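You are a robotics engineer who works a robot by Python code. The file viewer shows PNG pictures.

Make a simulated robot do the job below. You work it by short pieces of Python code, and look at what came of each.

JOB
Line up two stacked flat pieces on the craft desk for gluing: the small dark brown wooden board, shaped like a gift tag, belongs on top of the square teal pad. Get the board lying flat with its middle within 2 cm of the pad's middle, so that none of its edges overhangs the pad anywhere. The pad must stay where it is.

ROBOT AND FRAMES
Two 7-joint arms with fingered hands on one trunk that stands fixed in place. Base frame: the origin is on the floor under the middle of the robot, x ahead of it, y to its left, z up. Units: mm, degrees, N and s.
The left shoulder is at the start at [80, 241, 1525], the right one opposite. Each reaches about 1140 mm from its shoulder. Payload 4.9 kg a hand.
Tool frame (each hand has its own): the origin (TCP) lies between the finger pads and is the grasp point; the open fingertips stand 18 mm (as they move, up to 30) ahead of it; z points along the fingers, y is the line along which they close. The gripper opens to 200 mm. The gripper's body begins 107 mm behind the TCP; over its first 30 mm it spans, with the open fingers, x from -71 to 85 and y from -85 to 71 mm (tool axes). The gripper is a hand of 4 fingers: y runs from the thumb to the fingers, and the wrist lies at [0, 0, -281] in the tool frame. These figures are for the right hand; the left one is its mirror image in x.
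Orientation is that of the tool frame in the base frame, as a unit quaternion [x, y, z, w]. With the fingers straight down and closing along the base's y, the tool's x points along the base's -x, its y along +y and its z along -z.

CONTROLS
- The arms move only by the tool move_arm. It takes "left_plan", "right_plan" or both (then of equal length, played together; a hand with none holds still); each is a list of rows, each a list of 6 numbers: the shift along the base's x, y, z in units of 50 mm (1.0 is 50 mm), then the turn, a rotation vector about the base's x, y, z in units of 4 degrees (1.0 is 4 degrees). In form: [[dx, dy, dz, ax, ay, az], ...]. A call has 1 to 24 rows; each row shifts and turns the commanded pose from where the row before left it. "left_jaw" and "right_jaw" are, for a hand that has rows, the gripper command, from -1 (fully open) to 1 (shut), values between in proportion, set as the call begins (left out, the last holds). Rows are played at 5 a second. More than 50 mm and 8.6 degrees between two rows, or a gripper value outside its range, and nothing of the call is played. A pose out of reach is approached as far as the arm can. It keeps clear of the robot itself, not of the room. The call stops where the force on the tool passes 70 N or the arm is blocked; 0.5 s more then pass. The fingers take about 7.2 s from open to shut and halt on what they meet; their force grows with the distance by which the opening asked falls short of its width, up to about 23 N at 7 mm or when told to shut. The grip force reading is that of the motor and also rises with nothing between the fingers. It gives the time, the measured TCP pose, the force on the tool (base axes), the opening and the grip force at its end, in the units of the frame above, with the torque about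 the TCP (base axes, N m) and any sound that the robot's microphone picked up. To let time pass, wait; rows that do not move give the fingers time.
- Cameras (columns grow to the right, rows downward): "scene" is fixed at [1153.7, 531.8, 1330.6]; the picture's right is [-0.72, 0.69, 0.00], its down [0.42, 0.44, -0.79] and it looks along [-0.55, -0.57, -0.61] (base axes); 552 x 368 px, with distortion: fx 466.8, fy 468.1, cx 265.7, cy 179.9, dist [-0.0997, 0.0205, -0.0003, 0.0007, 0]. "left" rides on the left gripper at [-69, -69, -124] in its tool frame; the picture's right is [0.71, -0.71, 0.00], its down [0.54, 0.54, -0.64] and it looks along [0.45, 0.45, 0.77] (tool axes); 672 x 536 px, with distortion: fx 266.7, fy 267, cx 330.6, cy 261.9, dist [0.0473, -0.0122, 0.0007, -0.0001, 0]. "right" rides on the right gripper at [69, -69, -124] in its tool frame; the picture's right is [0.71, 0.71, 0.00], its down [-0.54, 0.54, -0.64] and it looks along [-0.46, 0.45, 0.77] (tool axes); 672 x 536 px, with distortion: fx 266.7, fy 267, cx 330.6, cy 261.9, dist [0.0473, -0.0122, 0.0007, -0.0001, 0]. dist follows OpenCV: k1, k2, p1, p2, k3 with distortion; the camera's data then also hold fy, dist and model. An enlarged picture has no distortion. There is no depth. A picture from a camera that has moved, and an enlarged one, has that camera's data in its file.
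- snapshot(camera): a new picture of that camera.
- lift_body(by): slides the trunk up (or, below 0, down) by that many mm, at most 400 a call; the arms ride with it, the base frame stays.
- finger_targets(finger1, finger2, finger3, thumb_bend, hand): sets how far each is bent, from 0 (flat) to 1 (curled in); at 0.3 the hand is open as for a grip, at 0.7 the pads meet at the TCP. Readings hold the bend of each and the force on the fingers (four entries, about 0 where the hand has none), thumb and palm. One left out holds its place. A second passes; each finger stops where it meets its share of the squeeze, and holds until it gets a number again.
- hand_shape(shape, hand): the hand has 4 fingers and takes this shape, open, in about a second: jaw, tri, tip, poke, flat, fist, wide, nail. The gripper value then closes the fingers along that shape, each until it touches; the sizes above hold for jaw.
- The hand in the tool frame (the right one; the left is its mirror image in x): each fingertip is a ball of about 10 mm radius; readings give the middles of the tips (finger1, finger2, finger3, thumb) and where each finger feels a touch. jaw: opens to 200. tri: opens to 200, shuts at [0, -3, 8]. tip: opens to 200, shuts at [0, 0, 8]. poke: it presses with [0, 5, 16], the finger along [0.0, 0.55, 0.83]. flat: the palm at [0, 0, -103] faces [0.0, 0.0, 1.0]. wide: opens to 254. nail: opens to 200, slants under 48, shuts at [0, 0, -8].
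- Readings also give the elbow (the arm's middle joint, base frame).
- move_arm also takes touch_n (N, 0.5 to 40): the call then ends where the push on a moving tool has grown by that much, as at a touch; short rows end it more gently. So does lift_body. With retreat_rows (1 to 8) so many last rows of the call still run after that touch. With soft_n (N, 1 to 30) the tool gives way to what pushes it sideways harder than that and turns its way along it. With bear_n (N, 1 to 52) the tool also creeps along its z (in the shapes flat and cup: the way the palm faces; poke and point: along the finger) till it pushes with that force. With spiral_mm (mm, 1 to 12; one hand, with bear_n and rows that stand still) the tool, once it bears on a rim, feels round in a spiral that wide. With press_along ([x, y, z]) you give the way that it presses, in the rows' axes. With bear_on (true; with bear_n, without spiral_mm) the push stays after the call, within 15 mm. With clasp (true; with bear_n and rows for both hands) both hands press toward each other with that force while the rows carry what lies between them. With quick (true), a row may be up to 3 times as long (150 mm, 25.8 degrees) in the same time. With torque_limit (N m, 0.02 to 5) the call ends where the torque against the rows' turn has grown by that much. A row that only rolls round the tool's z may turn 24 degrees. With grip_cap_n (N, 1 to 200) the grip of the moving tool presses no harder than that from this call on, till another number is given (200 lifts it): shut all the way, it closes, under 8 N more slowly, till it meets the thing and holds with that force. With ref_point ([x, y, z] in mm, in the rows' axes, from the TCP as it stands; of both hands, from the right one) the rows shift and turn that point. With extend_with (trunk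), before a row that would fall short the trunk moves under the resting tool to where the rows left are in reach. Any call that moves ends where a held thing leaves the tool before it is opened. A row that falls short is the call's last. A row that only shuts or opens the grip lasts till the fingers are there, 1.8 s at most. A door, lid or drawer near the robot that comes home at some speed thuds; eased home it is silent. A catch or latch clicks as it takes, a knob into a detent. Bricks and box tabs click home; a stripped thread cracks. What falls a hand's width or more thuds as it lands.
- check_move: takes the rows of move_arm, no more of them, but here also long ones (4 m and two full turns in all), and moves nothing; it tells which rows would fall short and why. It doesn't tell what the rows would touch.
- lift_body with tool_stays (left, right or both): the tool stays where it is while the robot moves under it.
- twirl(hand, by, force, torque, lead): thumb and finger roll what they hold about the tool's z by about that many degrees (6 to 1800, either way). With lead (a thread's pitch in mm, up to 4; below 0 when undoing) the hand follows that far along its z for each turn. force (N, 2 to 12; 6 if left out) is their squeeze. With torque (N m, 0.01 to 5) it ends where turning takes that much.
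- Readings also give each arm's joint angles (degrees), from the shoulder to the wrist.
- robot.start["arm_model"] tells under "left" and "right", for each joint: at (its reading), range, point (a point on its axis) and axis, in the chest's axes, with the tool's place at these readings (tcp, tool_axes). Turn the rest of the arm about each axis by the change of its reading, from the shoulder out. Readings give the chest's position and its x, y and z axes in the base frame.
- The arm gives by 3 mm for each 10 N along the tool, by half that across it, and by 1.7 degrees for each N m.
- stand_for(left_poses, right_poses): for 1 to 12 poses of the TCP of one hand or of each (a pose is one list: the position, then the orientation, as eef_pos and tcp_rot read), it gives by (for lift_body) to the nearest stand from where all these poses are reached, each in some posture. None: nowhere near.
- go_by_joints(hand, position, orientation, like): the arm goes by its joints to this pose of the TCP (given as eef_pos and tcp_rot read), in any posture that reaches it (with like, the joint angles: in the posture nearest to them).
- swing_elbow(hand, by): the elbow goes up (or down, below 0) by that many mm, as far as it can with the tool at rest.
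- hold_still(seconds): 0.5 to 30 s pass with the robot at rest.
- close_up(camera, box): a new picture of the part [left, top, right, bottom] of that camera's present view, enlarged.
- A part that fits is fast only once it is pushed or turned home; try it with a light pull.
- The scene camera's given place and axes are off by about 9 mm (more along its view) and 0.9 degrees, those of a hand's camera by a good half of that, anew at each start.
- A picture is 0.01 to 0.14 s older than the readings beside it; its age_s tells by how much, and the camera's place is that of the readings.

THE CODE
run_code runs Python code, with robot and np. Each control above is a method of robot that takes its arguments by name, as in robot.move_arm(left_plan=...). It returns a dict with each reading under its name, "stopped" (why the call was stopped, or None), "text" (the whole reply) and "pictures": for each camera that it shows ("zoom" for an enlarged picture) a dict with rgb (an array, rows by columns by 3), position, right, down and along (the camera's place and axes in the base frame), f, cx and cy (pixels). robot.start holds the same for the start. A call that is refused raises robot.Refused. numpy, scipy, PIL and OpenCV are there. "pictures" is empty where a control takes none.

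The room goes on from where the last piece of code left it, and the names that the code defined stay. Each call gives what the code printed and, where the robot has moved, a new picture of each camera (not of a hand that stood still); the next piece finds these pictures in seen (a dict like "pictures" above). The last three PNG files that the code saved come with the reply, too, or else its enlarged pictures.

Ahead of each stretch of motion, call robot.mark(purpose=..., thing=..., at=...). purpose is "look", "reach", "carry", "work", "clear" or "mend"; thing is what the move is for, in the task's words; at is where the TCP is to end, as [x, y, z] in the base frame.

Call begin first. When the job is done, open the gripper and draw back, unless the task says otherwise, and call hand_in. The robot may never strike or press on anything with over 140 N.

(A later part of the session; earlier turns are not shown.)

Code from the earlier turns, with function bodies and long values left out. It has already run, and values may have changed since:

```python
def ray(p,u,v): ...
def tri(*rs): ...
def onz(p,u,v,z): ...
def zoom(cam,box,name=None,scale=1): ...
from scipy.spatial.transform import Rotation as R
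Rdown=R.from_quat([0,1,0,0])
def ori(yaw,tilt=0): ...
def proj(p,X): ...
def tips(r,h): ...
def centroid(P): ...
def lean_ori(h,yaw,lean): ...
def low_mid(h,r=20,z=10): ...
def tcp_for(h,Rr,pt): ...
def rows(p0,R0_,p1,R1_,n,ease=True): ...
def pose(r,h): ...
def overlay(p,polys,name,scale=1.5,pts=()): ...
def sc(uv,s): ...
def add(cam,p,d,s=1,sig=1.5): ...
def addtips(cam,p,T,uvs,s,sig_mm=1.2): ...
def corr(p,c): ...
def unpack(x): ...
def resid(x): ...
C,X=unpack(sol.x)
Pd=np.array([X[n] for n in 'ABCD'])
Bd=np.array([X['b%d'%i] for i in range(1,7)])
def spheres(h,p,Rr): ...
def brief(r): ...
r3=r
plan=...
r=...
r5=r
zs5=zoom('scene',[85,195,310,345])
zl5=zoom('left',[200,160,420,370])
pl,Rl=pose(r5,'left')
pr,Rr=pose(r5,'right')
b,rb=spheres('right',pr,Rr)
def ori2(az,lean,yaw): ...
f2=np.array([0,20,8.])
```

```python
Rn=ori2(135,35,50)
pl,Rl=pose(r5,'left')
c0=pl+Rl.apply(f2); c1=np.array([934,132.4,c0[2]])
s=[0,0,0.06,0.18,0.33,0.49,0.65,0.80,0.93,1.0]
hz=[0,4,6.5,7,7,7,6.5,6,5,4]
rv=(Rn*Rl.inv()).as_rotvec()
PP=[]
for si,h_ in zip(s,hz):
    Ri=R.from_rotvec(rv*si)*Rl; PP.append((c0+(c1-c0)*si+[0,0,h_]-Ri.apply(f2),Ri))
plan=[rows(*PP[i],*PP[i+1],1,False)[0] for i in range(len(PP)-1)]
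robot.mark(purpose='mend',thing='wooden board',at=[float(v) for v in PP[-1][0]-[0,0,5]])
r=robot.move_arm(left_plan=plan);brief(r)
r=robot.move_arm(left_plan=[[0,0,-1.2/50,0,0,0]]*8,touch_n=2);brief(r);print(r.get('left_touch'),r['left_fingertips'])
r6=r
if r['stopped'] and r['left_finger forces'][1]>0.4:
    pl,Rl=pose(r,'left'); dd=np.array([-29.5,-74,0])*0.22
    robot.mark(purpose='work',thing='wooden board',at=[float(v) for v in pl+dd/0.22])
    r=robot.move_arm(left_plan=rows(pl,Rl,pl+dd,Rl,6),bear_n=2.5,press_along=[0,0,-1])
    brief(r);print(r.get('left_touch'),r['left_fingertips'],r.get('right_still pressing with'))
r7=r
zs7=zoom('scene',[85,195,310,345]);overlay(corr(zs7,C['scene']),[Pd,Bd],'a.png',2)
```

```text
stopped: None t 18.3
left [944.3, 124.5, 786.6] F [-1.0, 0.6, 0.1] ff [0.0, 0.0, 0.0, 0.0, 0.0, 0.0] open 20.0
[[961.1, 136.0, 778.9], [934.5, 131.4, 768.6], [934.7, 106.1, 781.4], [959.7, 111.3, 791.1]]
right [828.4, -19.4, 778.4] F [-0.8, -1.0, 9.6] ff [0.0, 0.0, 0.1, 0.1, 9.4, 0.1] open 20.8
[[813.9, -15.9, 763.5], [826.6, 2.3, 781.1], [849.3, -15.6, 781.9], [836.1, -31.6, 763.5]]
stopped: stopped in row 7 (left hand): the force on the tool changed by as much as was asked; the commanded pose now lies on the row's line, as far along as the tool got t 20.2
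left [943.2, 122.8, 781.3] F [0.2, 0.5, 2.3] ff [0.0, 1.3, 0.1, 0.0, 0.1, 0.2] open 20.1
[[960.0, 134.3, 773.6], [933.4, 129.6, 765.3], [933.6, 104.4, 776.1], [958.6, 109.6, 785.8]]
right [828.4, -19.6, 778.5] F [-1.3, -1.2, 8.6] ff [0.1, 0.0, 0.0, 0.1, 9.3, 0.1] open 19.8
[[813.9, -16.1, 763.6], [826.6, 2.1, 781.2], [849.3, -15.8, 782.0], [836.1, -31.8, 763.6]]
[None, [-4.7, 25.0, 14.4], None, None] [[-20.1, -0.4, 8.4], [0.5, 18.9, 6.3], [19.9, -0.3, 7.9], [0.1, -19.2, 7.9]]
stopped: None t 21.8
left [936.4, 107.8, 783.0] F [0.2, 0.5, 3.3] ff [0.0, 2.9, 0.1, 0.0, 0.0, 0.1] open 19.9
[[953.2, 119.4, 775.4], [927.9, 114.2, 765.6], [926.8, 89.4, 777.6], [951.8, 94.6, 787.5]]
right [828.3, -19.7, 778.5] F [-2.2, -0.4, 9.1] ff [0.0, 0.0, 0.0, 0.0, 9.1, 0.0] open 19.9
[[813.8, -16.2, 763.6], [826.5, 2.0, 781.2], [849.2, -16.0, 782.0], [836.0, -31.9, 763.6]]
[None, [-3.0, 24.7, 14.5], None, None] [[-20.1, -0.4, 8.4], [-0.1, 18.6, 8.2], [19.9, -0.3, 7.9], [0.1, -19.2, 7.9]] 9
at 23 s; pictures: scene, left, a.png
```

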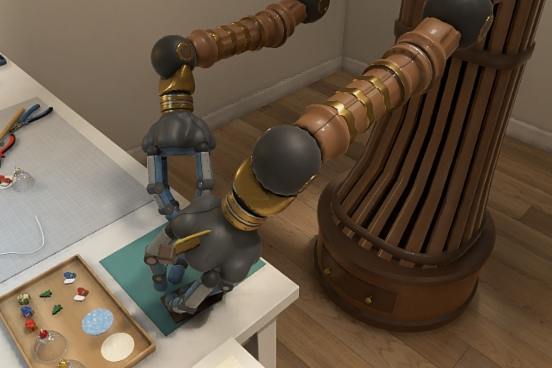

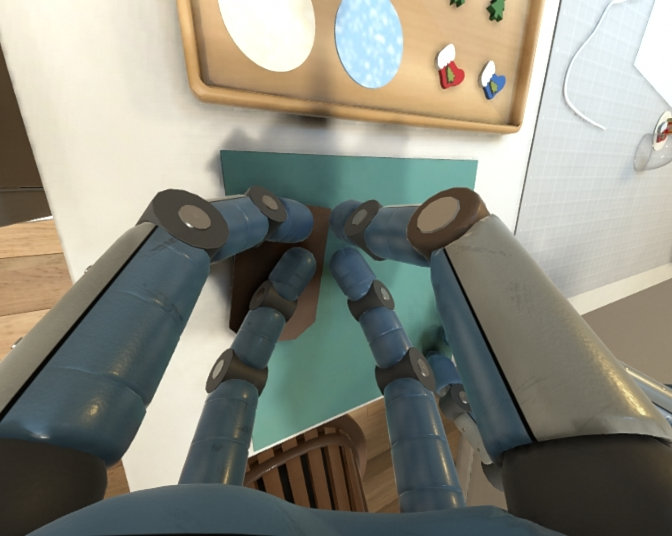

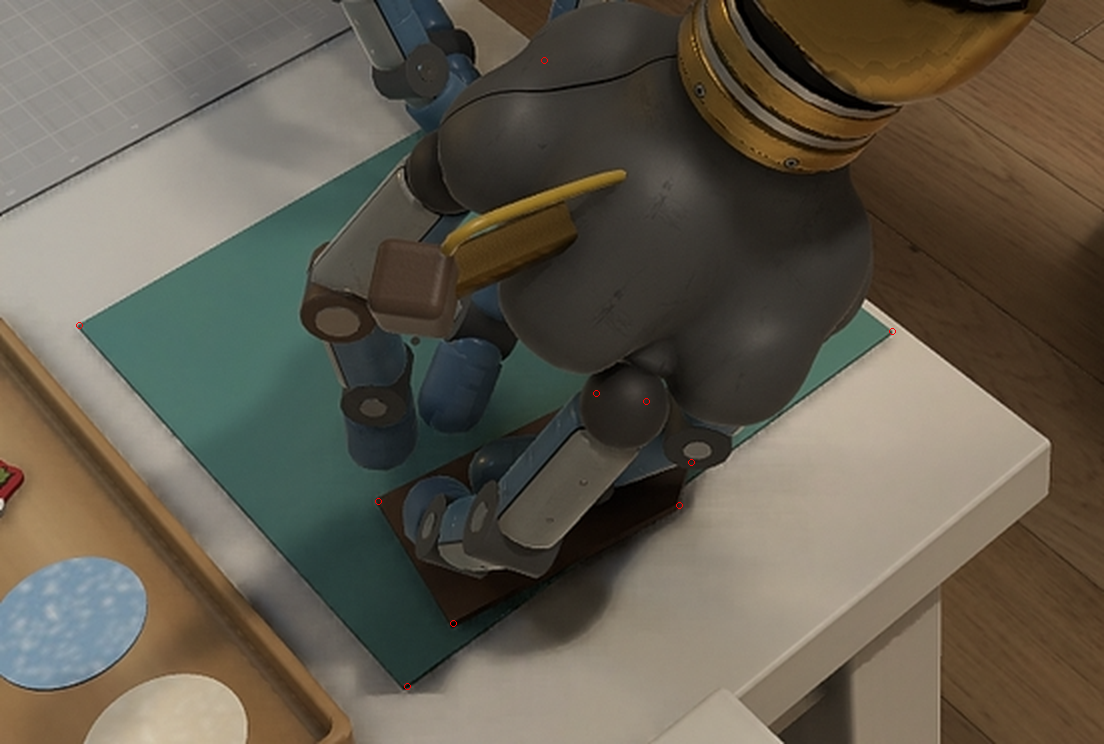

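```python
def simpush(c,th,pc,path,rho,mu,hw=27.6):
    c=np.array(c,float);p=np.array(pc,float);n_=400;dv=np.array(path)/n_
    for _ in range(n_):
        e=np.array([np.cos(th),np.sin(th)]);nin=np.array([e[1],-e[0]]);rr=p-c
        J=np.array([-rr[1],rr[0]]);M=np.eye(2)+np.outer(J,J)/rho**2
        f=np.linalg.solve(M,dv)
        if abs(f@e)>mu*(f@nin):
            f=nin+np.sign(f@e)*mu*e; f=f*(dv@nin)/((M@f)@nin)
        c+=f;th+=J@f/rho**2;p+=dv
    return c,np.degrees(th)
th0=np.arctan2(*(Bd[5]-Bd[4])[[1,0]]);e0=np.array([np.cos(th0),np.sin(th0)]);n0=np.array([-e0[1],e0[0]])
cb=np.array([919,124.4]);cp=centroid(Pd)
for off in (2,4,5,6,8):
    print(off,[ (np.round(c-cp,0).tolist(),round(t)) for rho in (28,50) for mu in (0.15,0.3) for c,t in [simpush(cb,th0,cb+n0*27.6+e0*off,cp-cb,rho,mu)]])
sn=robot.snapshot(camera='right')['pictures']['right']
z_=zoom('right',[275,195,400,300],'a.png',1.5)
zl7=zoom('left',[200,135,500,375]);overlay(corr(zl7,C['left']),[Pd,Bd,[X['hole']]],'b.png',1.5,pts=tips(r7,'left'))
```

```text
2 [([15.0, 0.0], 10), ([11.0, -0.0], 12), ([8.0, -1.0], -3), ([3.0, -1.0], -3)]
4 [([9.0, -1.0], 0), ([5.0, -1.0], 0), ([6.0, -1.0], -6), ([2.0, -0.0], -7)]
5 [([6.0, -1.0], -5), ([2.0, -1.0], -6), ([5.0, -1.0], -8), ([1.0, -0.0], -9)]
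6 [([3.0, -1.0], -10), ([-1.0, 0.0], -12), ([4.0, -1.0], -10), ([-0.0, 0.0], -11)]
8 [([-2.0, 2.0], -21), ([-6.0, 4.0], -24), ([2.0, 0.0], -13), ([-2.0, 1.0], -15)]
at 23 s; pictures: a.png, b.png
```

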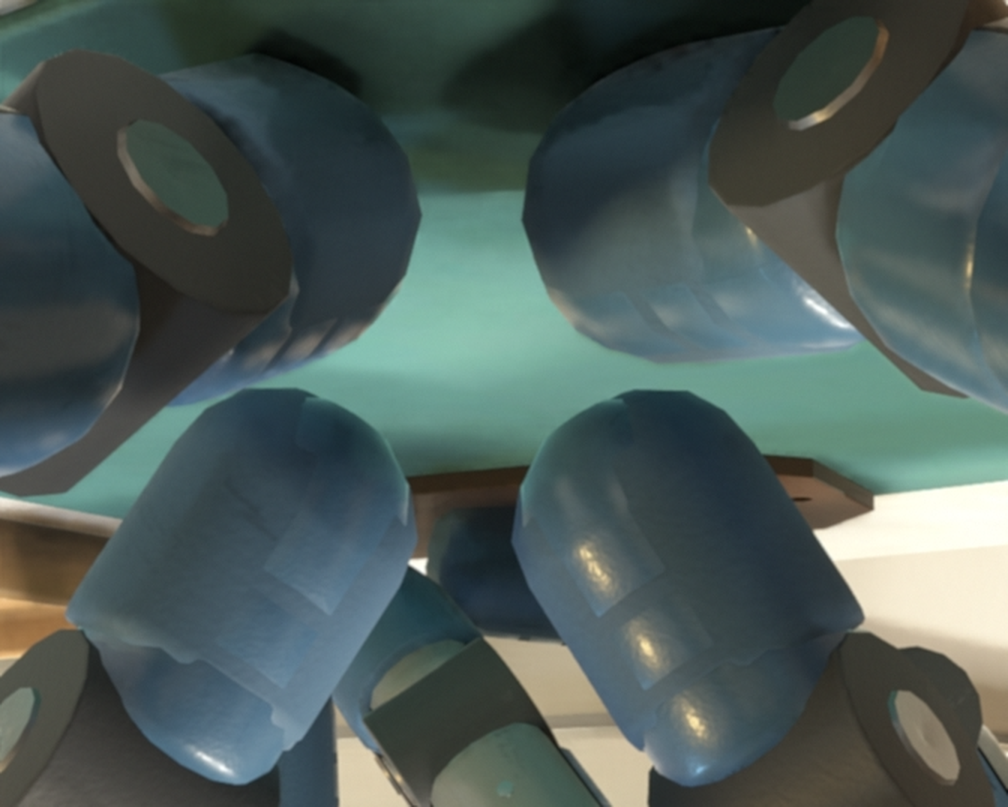

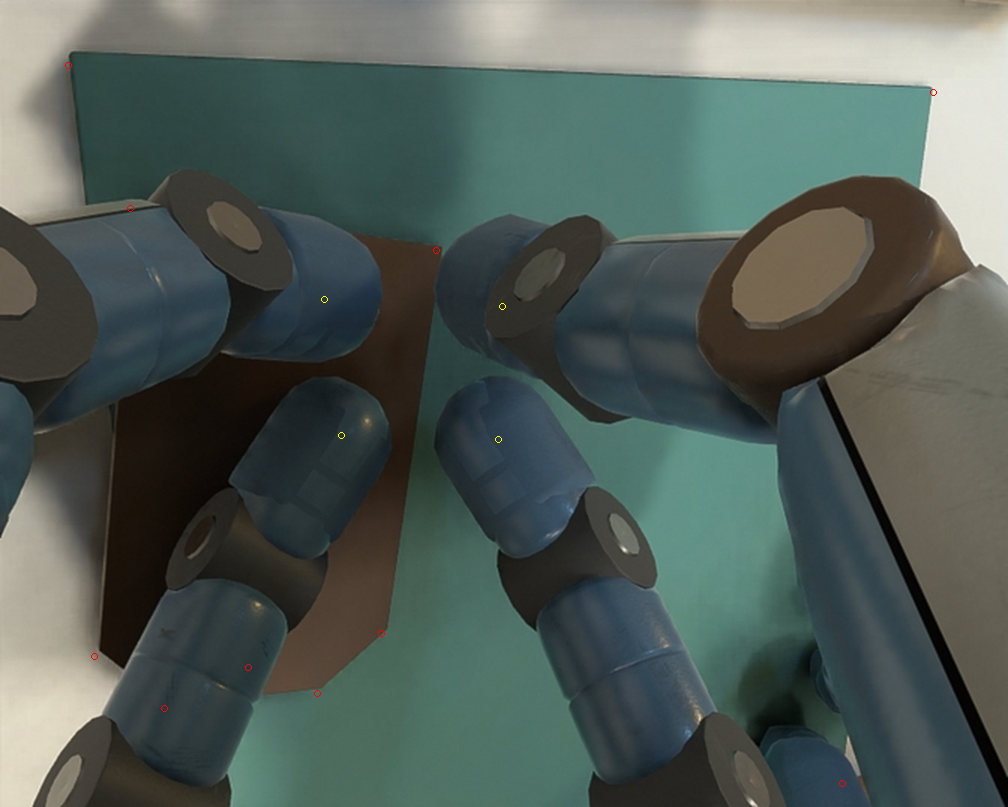

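```python
Rn=ori2(135,33,33)
nailc=np.array([6,-2.3,11.5])
pl,Rl=pose(r7,'left')
dirn=(cp-cb)/np.linalg.norm(cp-cb)
Pc=cb+n0*27.6+e0*5
cor=Pc-dirn*6
c0=pl+Rl.apply(f2); c1=np.r_[cor-Rn.apply(nailc)[:2],763.9]
a,ra=spheres('left',c1-Rn.apply(f2),Rn)
dcab=np.linalg.norm(np.maximum(0,np.c_[938-a[:,0],241-a[:,1],a[:,2]-802]),axis=1)-ra
print(c0,c1,Rn.apply(nailc),'cabinet gap',dcab.min(),'reach',np.linalg.norm(c1-Rn.apply(f2)+Rn.apply([0,0,-281])-[82,241,1389]))
assert dcab.min()>10
s=[0,0.02,0.12,0.3,0.52,0.74,0.92,1,1,1]
hz=[0,3.5,6,7,7,7,6,4,1.5,0]
rv=(Rn*Rl.inv()).as_rotvec();PP=[]
for si,h_ in zip(s,hz):
    Ri=R.from_rotvec(rv*si)*Rl; PP.append((c0+(c1-c0)*si+[0,0,h_]-Ri.apply(f2),Ri))
plan=[rows(*PP[i],*PP[i+1],1,False)[0] for i in range(len(PP)-1)]
plan[0][2]+=0.6/50   # the arm's give under the push
robot.mark(purpose='mend',thing='wooden board',at=[float(v) for v in PP[-1][0]])
r=r8=robot.move_arm(left_plan=plan);brief(r);print(PP[-1][0],pose(r,'left')[0]+pose(r,'left')[1].apply(f2),r['left_fingertips'])
z_=zoom('right',[275,195,400,300],'a.png',1.5)
zl8=zoom('left',[220,180,440,370]);overlay(corr(zl8,C['left']),[Pd,Bd,[X['hole'],np.r_[Pc,754]]],'b.png',1.5,pts=tips(r8,'left'))
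zs8=zoom('scene',[150,270,240,335]);overlay(corr(zs8,C['scene']),[Pd,Bd,[np.r_[Pc,754]]],'c.png',2,pts=tips(r8,'left'))
```

```text
[926.89 114.89 765.02] [930.51 165.76 763.9 ] [ 0.54 -9.51 -9.1 ] cabinet gap 24.931526163857896 reach 833.796377291333
stopped: None t 25.6
left [937.1, 154.7, 779.4] F [0.0, 0.2, 0.2] ff [0.1, 0.0, 0.1, 0.0, 0.0, 0.0] open 20.0
[[956.9, 162.5, 774.7], [931.8, 165.6, 762.2], [924.0, 140.1, 770.8], [948.4, 137.6, 783.0]]
right [828.6, -19.0, 778.1] F [-0.6, -0.6, 8.3] ff [0.0, 0.0, 0.0, 0.0, 8.3, 0.0] open 22.0
[[814.1, -15.5, 763.2], [826.8, 2.7, 780.8], [849.5, -15.3, 781.6], [836.2, -31.6, 763.6]]
[936.09 154.3  781.26] [931.48 166.1  762.01] [[-20.1, -0.4, 8.4], [0.0, 19.4, 8.1], [19.9, -0.3, 7.9], [0.1, -19.2, 7.9]]
at 26 s; pictures: scene, left, a.png, b.png, c.png
```

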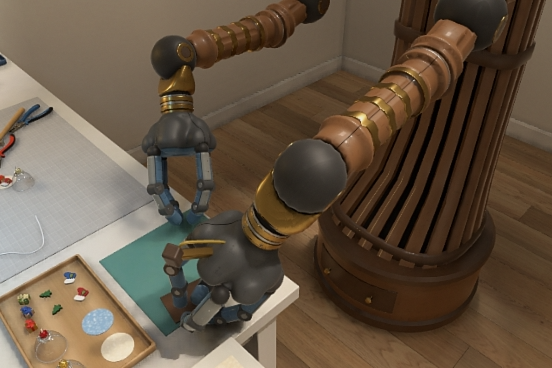

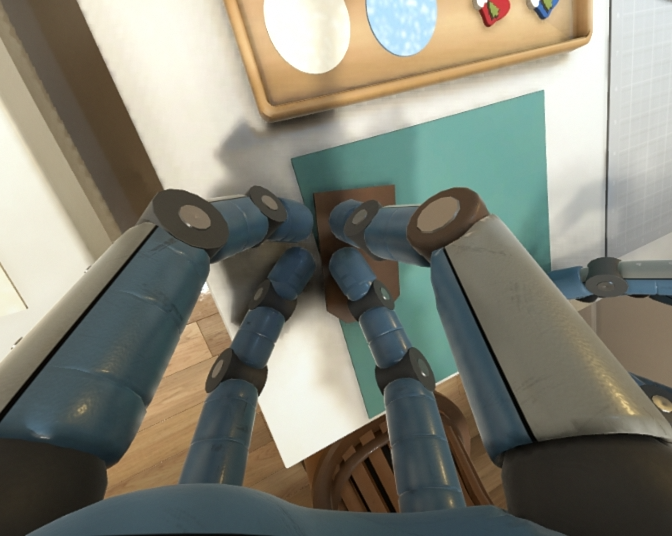

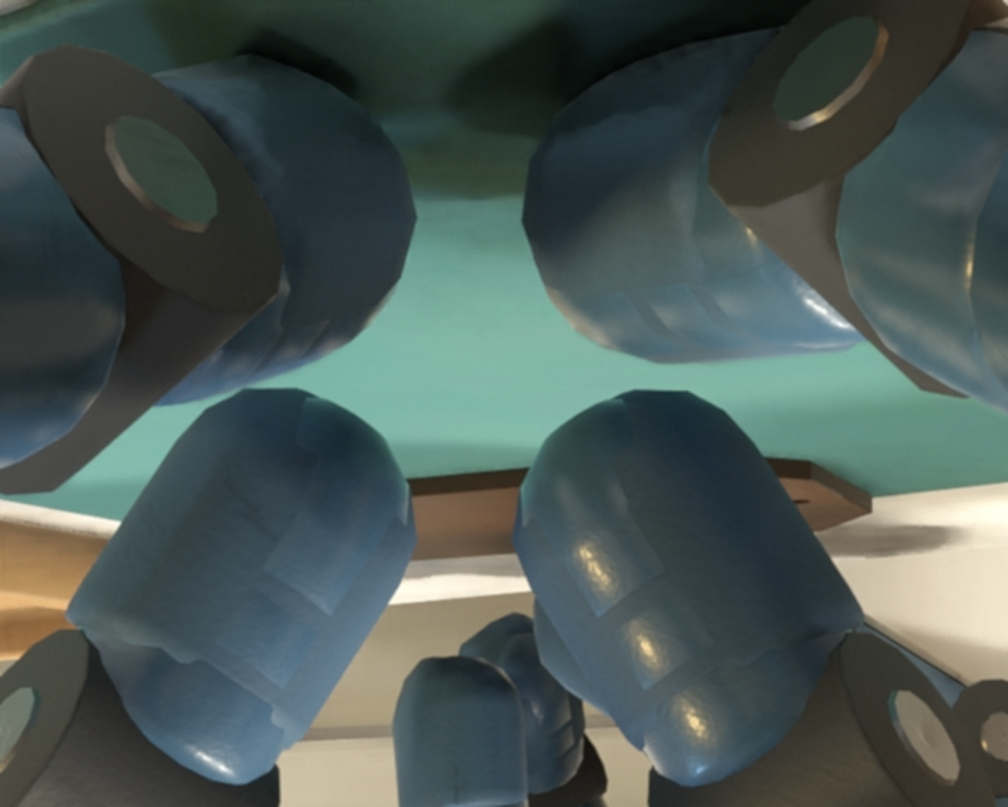

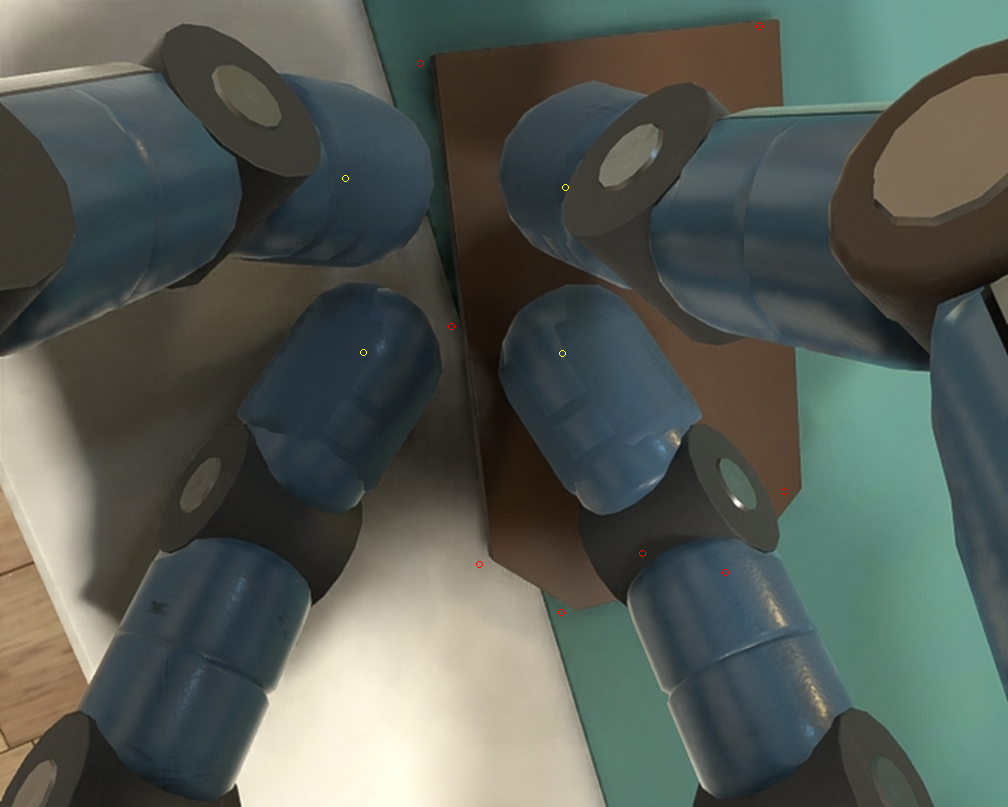

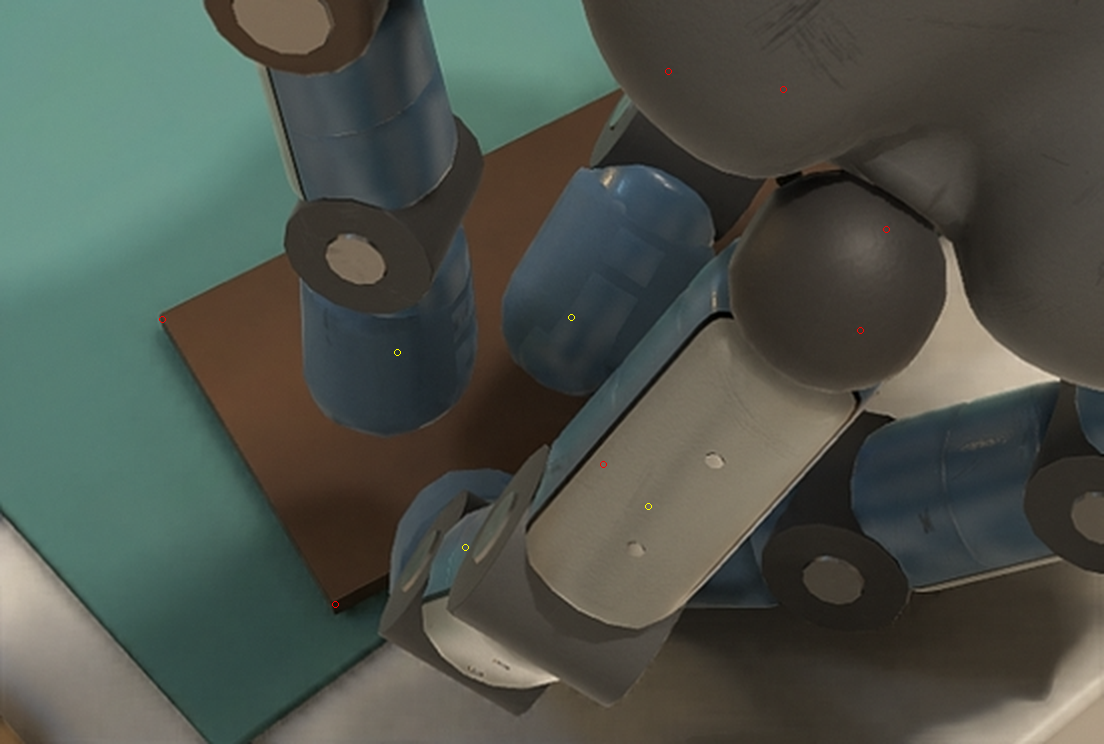

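```python
pl,Rl=pose(r8,'left')
robot.mark(purpose='work',thing='wooden board',at=[float(v) for v in pl+np.r_[dirn*86,1]])
steps=[(2,0.7,-0.7),(3.5,0.3,-0.6),(4.5,0,0),(5,0,0),(5,0,0),(4.5,0,0),(2.5,0,0)]
plan=[[float((dirn[0]*d+ex)/50),float(dirn[1]*d/50),z/50,0,0,0] for d,z,ex in steps]
r=r9=robot.move_arm(left_plan=plan,touch_n=3);brief(r);print(r.get('left_touch'),r['left_fingertips'])
zs9=zoom('scene',[85,195,310,345]);overlay(corr(zs9,C['scene']),[Pd,Bd],'a.png',2)
zl9=zoom('left',[200,140,470,390]);overlay(corr(zl9,C['left']),[Pd,Bd],'b.png',1.5,pts=tips(r9,'left'))
```

```text
stopped: None t 27.5
left [925.1, 129.6, 780.8] F [0.1, 0.1, 2.0] ff [0.1, 1.6, 0.0, 0.1, 0.1, 0.1] open 19.9
[[944.9, 137.4, 776.1], [920.5, 138.9, 764.2], [912.0, 115.0, 772.2], [936.3, 112.5, 784.4]]
right [828.6, -19.2, 778.1] F [-0.8, 0.6, 8.8] ff [0.0, 0.0, 0.0, 0.0, 8.3, 0.0] open 21.2
[[814.1, -15.7, 763.2], [826.8, 2.5, 780.8], [849.5, -15.4, 781.6], [836.2, -31.8, 763.6]]
[None, [5.0, 24.8, 14.2], None, None] [[-20.1, -0.4, 8.4], [0.3, 17.6, 8.6], [19.9, -0.3, 7.9], [0.1, -19.2, 7.9]]
at 27 s; pictures: scene, left, a.png, b.png
```

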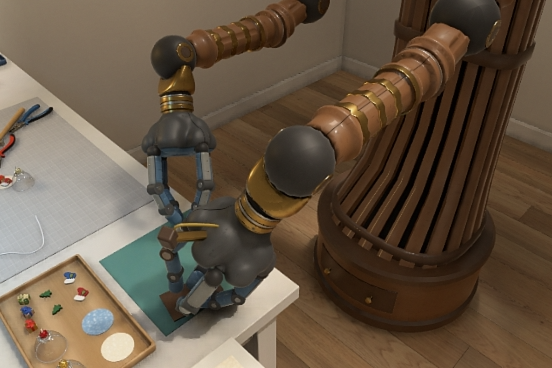

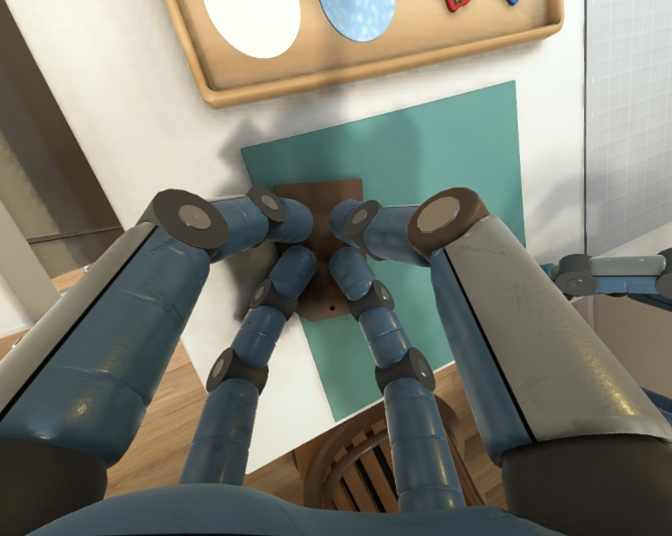

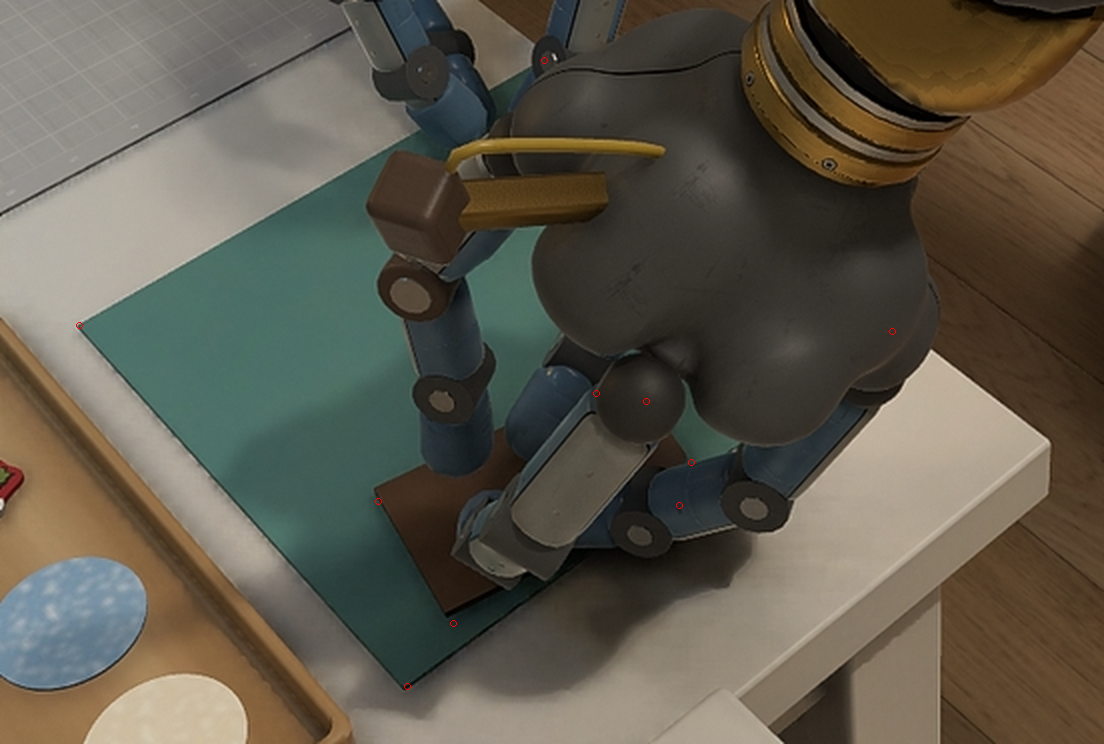

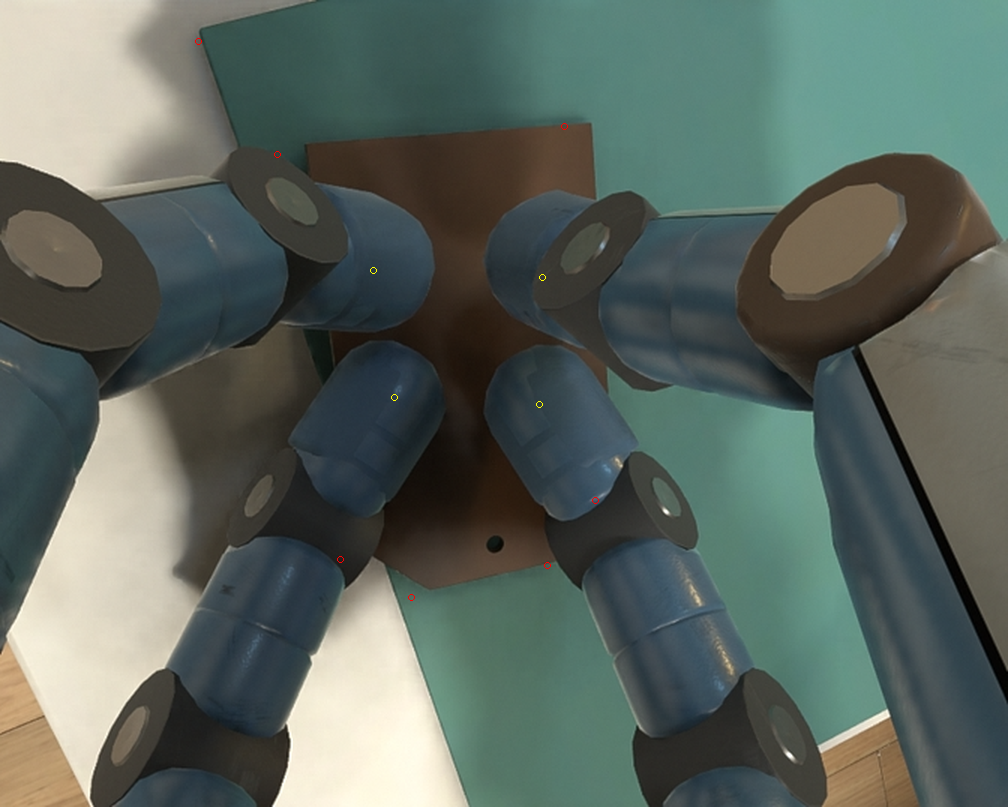

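```python
def fit_board(p,d,s,z=754.16):
    src=np.array([X[k][:2] for k in d]);dst=np.array([onz(p,*sc(uv,s),z)[:2] for uv in d.values()])
    a=src-src.mean(0);b_=dst-dst.mean(0);t=np.arctan2((a[:,0]*b_[:,1]-a[:,1]*b_[:,0]).sum(),(a*b_).sum())
    M=np.array([[np.cos(t),-np.sin(t)],[np.sin(t),np.cos(t)]])
    return dst.mean(0)+M@(cb-src.mean(0)),th0+t,np.abs(a@M.T-b_).max()
c9,t9,e9=fit_board(corr(zs9,C['scene']),dict(b1=(374,489),b6=(448,610)),2);print(c9,np.degrees(t9),e9)
c9l,t9l,e9=fit_board(corr(zl9,C['left']),dict(b1=(591,123),b6=(308,144),hole=(495,544),b4=(433,589)),1.5);print(c9l,np.degrees(t9l),e9)
pl,Rl=pose(r9,'left')
e1=np.array([np.cos(t9),np.sin(t9)]);n1=np.array([-e1[1],e1[0]])
dirn=(cp-c9)/np.linalg.norm(cp-c9)
Pc=c9+n1*27.6+e1*5.5
tg=np.r_[Pc-dirn*4-Rl.apply(nailc+f2)[:2],778.9]
dv=tg-pl; dv[2]+=0.4
print(tg,dv)
s=np.array([0,0.03,0.25,0.6,0.9,1,1]);hz=np.array([0,2.5,3.5,4,3.5,1.8,0])
pts=s[:,None]*dv+np.c_[0*hz,0*hz,hz]
plan=[[float(v) for v in np.r_[d/50,0,0,0]] for d in np.diff(pts,axis=0)]
robot.mark(purpose='mend',thing='wooden board',at=[float(v) for v in tg])
r=r10=robot.move_arm(left_plan=plan);brief(r);print(r.get('left_touch'),r['left_fingertips'],r['left_tcp_rot'],r9['left_tcp_rot'],r8['left_tcp_rot'])
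zl10=zoom('left',[220,180,440,370]);overlay(corr(zl10,C['left']),[Pd,[np.r_[Pc,754]]],'b.png',1.5,pts=list(tips(r10,'left'))+[pose(r10,'left')[0]+pose(r10,'left')[1].apply(nailc+f2)])
```

```text
[917.26 119.32] -10.168465772360909 0.07805725571793332
[918.76 119.48] -11.113156438239063 0.48580925589458035
[934.19 147.36 778.9 ] [ 9.09 17.76 -1.5 ]
stopped: None t 29.1
left [935.6, 147.4, 779.6] F [-0.2, 0.9, -0.3] ff [0.0, 0.1, 0.0, 0.0, 0.0, 0.1] open 19.8
[[955.4, 155.2, 774.9], [930.1, 158.6, 761.3], [922.5, 132.8, 771.0], [946.8, 130.3, 783.3]]
right [828.4, -19.6, 778.6] F [-0.9, -0.6, 9.3] ff [0.0, 0.0, 0.0, 0.0, 9.7, 0.0] open 19.4
[[813.9, -16.1, 763.7], [826.6, 2.1, 781.3], [849.3, -15.8, 782.1], [836.3, -31.9, 764.3]]
None [[-20.1, -0.4, 8.4], [0.1, 20.3, 8.9], [19.9, -0.3, 7.9], [0.1, -19.2, 7.9]] [-0.272, 0.919, -0.252, 0.133] [-0.272, 0.92, -0.251, 0.133] [-0.272, 0.919, -0.251, 0.133]
at 29 s; pictures: scene, left, b.png
```

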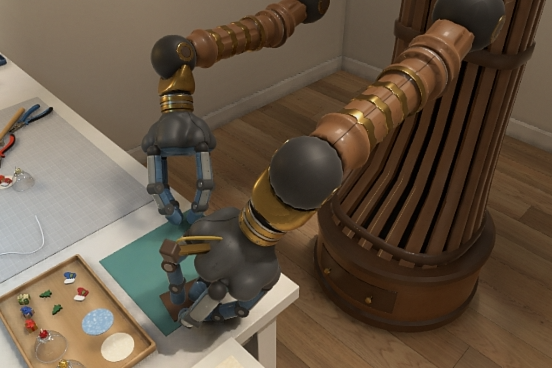

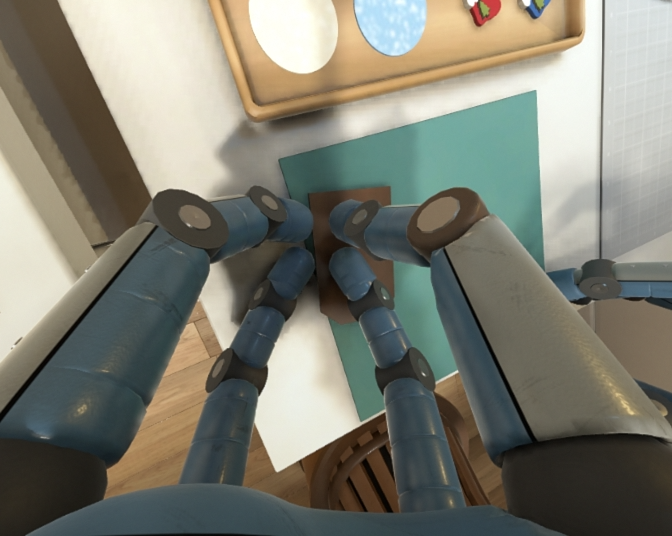

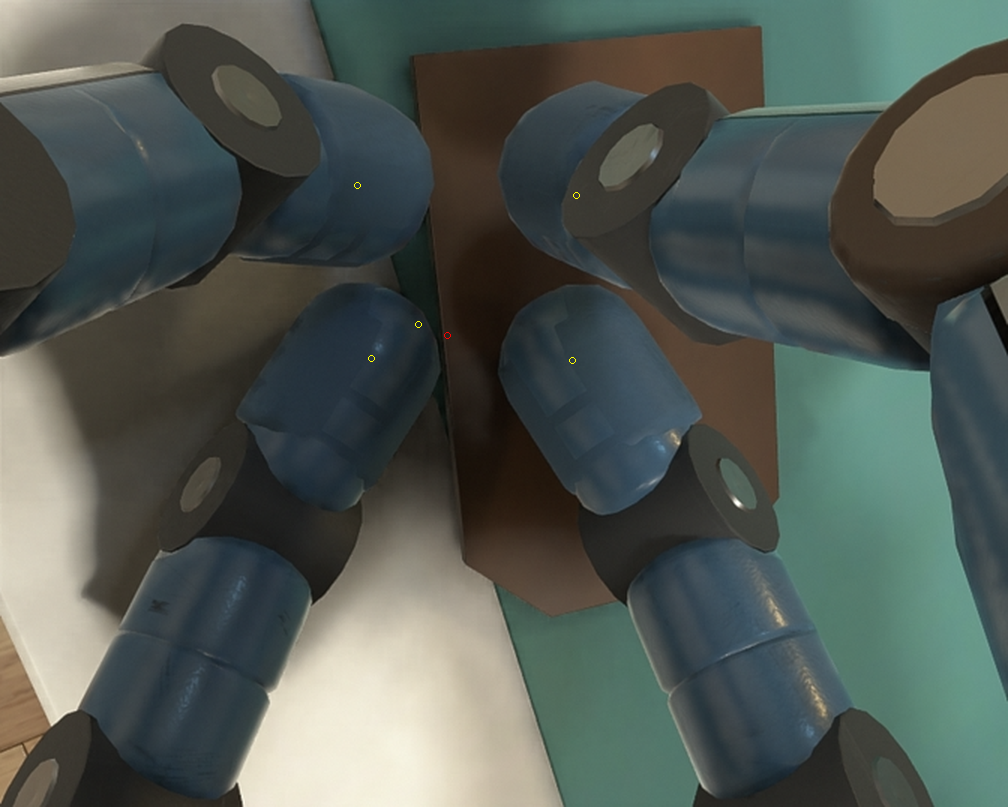

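```python
pl,Rl=pose(r10,'left')
robot.mark(purpose='work',thing='wooden board',at=[float(v) for v in pl+np.r_[dirn*78,-2]])
steps=[(2.5,-0.6,-0.8),(3.5,-1.0,-0.6),(4,-1.0,0),(5,-0.4,0),(5,0,0),(5,0,0),(4.5,0,0),(2.5,0,0)]
plan=[[float((dirn[0]*d+ex)/50),float(dirn[1]*d/50),z/50,0,0,0] for d,z,ex in steps]
r=r11=robot.move_arm(left_plan=plan,touch_n=6);brief(r);print(r.get('left_touch'),r['left_fingertips'])
zs11=zoom('scene',[85,195,310,345]);overlay(corr(zs11,C['scene']),[Pd],'a.png',2)
zl11=zoom('left',[200,140,470,390]);overlay(corr(zl11,C['left']),[Pd],'b.png',1.5,pts=tips(r11,'left'))
```

```text
stopped: None t 31.2
left [922.0, 119.3, 778.8] F [1.0, 2.7, 4.3] ff [0.0, 4.0, 0.0, 0.0, 0.0, 0.0] open 19.4
[[941.8, 127.2, 774.2], [917.3, 130.6, 762.0], [908.9, 104.8, 770.1], [933.3, 102.2, 782.4]]
right [828.5, -19.3, 778.3] F [-1.3, -1.3, 10.0] ff [0.0, 0.0, 0.0, 0.0, 9.4, 0.1] open 20.9
[[814.0, -15.8, 763.4], [826.7, 2.4, 781.0], [849.4, -15.6, 781.8], [836.2, -32.1, 763.7]]
[None, [5.3, 26.0, 15.1], None, None] [[-20.1, -0.4, 8.4], [-0.7, 19.2, 7.9], [19.9, -0.3, 7.9], [0.1, -19.2, 7.9]]
at 31 s; pictures: scene, left, a.png, b.png
```

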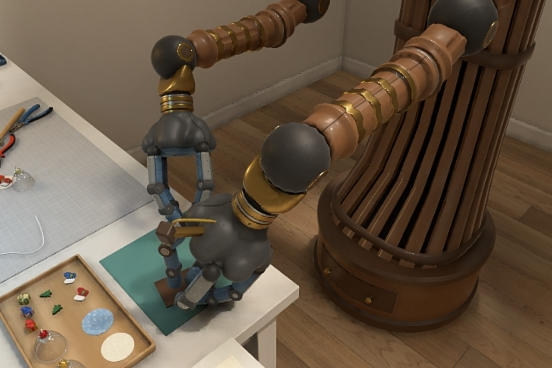

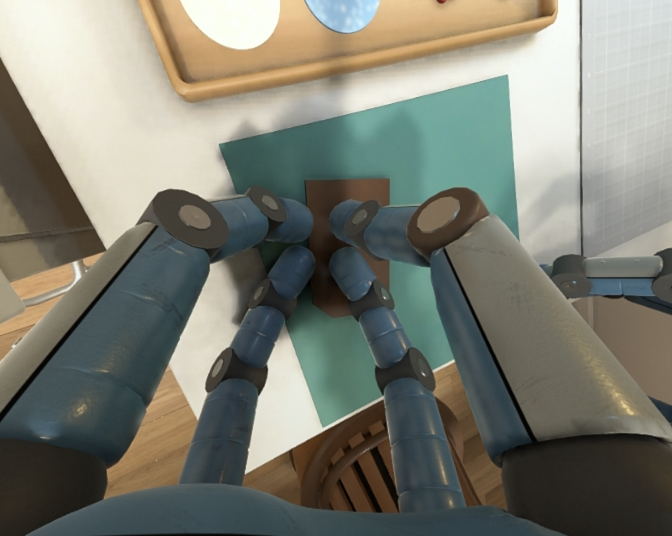

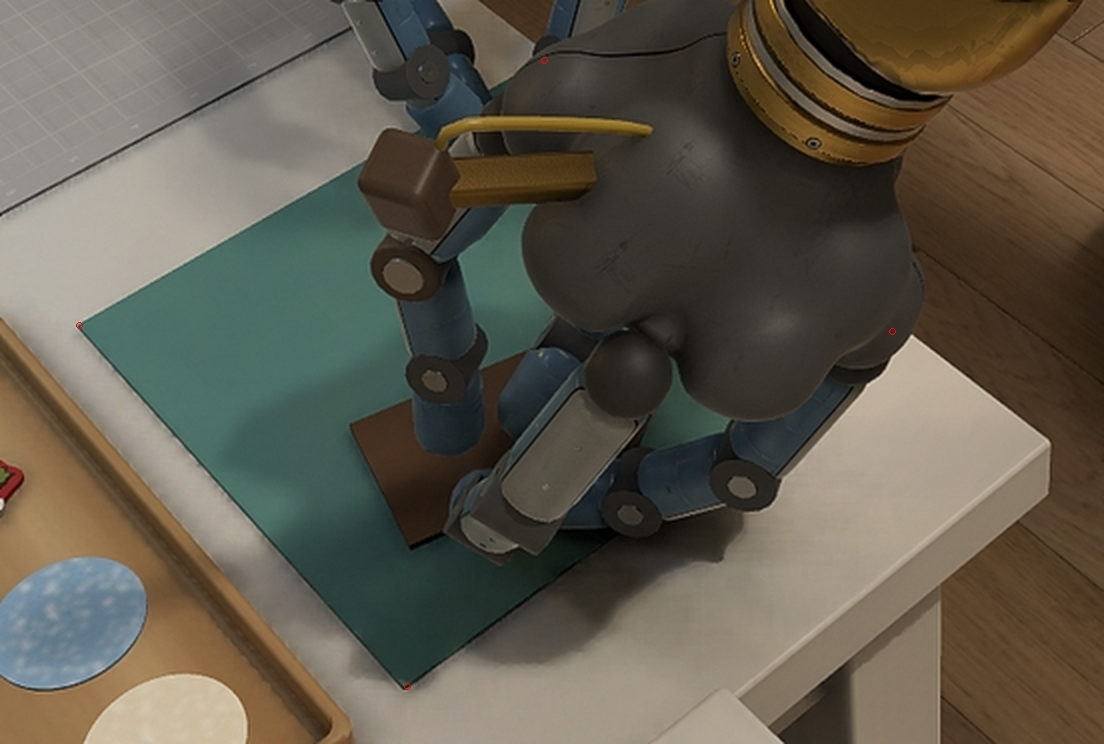

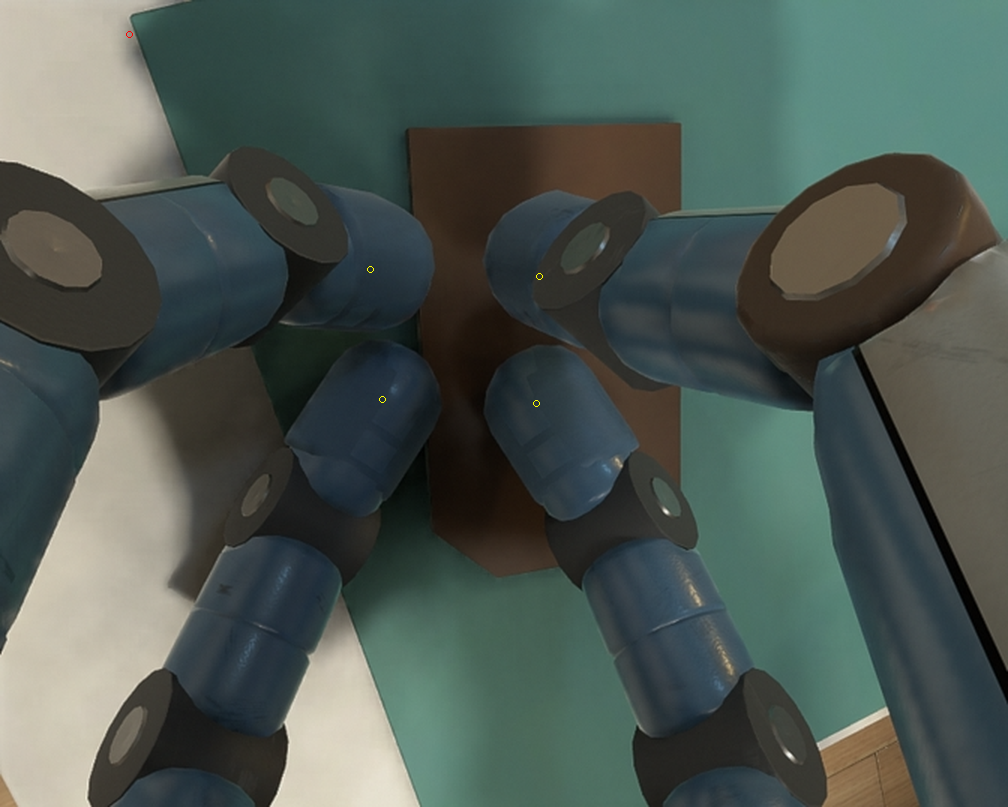

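```python
c11,t11,e_=fit_board(corr(zs11,C['scene']),dict(b1=(350,424),b6=(411,543)),2);print(c11,np.degrees(t11),e_)
c11l,t11l,e_=fit_board(corr(zl11,C['left']),dict(b1=(680,123),b6=(410,128),b5=(434,532),b4=(497,577)),1.5);print(c11l,np.degrees(t11l),e_)
pl,Rl=pose(r11,'left')
d=cp-c11
d[0]-=2.0   # the board has drifted a little toward +x of the push so far
print('to go',d)
a,ra=spheres('left',pl+np.r_[d,0],Rl);b,rb=spheres('right',*pose(r11,'right'))
gap=(np.linalg.norm(a[:,None]-b[None],axis=2)-ra[:,None]-rb[None]).min();print('gap',gap);assert gap>8
plan=rows(pl,Rl,pl+np.r_[d,0.5],Rl,11)
robot.mark(purpose='work',thing='wooden board',at=[float(v) for v in pl+np.r_[d,0]])
r=r12=robot.move_arm(left_plan=plan,touch_n=8);brief(r);print(r.get('left_touch'))
zs12=zoom('scene',[85,195,310,345]);overlay(corr(zs12,C['scene']),[Pd],'a.png',2)
zl12=zoom('left',[200,140,470,390]);overlay(corr(zl12,C['left']),[Pd,[np.r_[cp,754]]],'b.png',1.5)
```

```text
[910.28  93.61] -13.53883928260884 0.01144242689990449
[912.16  92.92] -13.887710747163052 0.5769365769426003
to go [-22.91 -43.1 ]
gap 21.11757787928353
stopped: None t 34.0
left [899.4, 74.8, 779.9] F [-0.3, 2.2, 5.1] ff [0.0, 3.9, 0.0, 0.0, 0.1, 0.0] open 19.3
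[[919.2, 82.6, 775.3], [894.1, 85.6, 762.2], [886.3, 60.2, 771.2], [910.6, 57.7, 783.5]]
right [828.5, -19.5, 778.4] F [-1.5, -0.8, 8.1] ff [0.0, 0.0, 0.0, 0.1, 8.5, 0.0] open 20.4
[[814.0, -16.0, 763.5], [826.7, 2.2, 781.1], [849.4, -15.8, 781.9], [836.2, -32.0, 763.7]]
[None, [4.9, 27.6, 14.7], None, None]
at 34 s; pictures: scene, left, a.png, b.png
```

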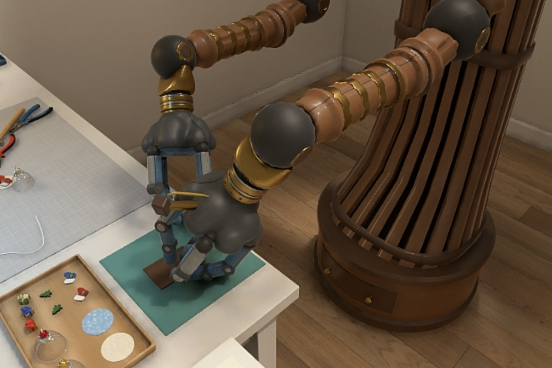

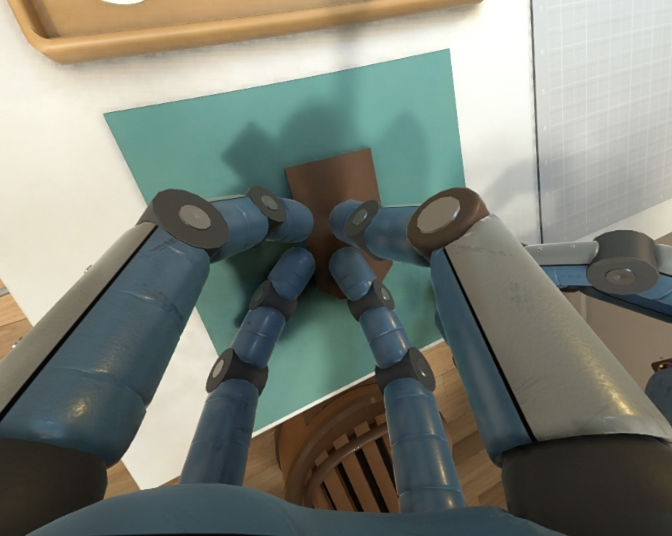

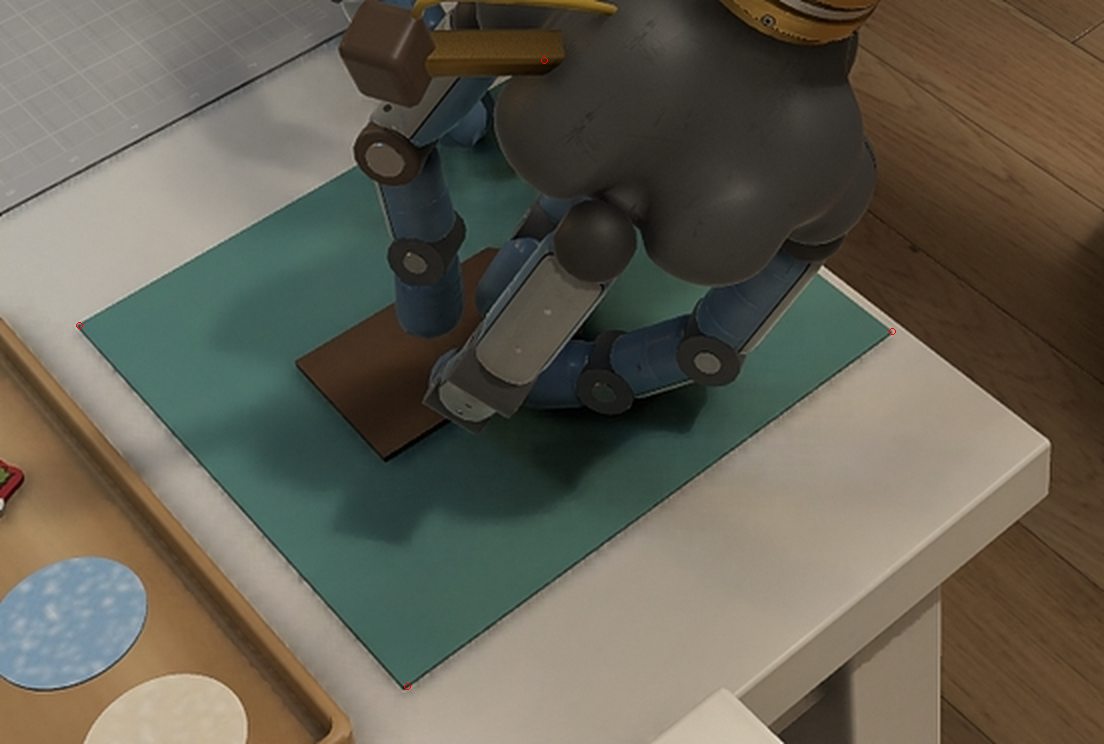

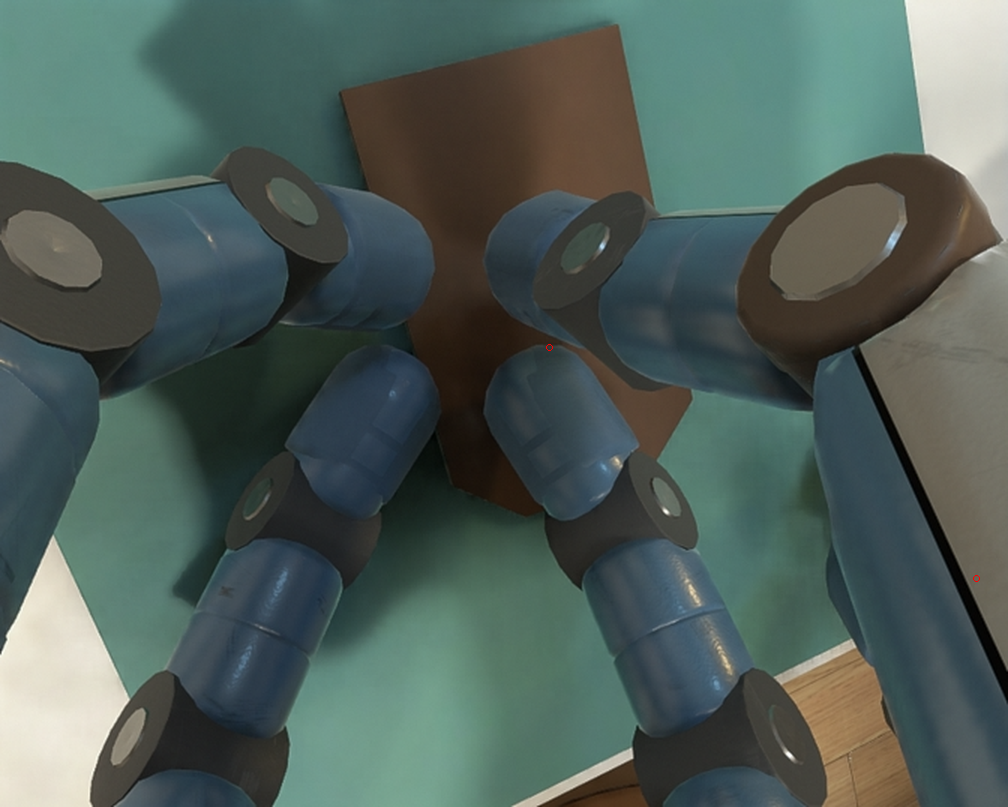

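```python
c12,t12,e_=fit_board(corr(zs12,C['scene']),dict(b1=(296,360),b6=(386,455)),2);print(c12,c12-cp,np.degrees(t12),e_)
c12l,t12l,e_=fit_board(corr(zl12,C['left']),dict(b1=(618,25),b6=(342,91),b5=(453,484),b2=(692,399)),1.5);print(c12l,c12l-cp,np.degrees(t12l),e_)
q=corr(seen['left'],C['left']);print(onz(q,104,113,751.2),onz(q,449,49,751.2),X['C'],X['D'])
```

```text
[901.15  48.74] [11.78 -1.76] -1.3670337188275254 0.20835008983037895
[902.3   48.97] [12.93 -1.54] -1.7061224244943176 0.4007095254810267
[990.14 149.55 751.2 ] [989.86 -49.93 751.2 ] [988.43 150.4  751.16] [989.32 -49.02 751.16]
at 34 s; pictures: none, as the robot has not moved
```

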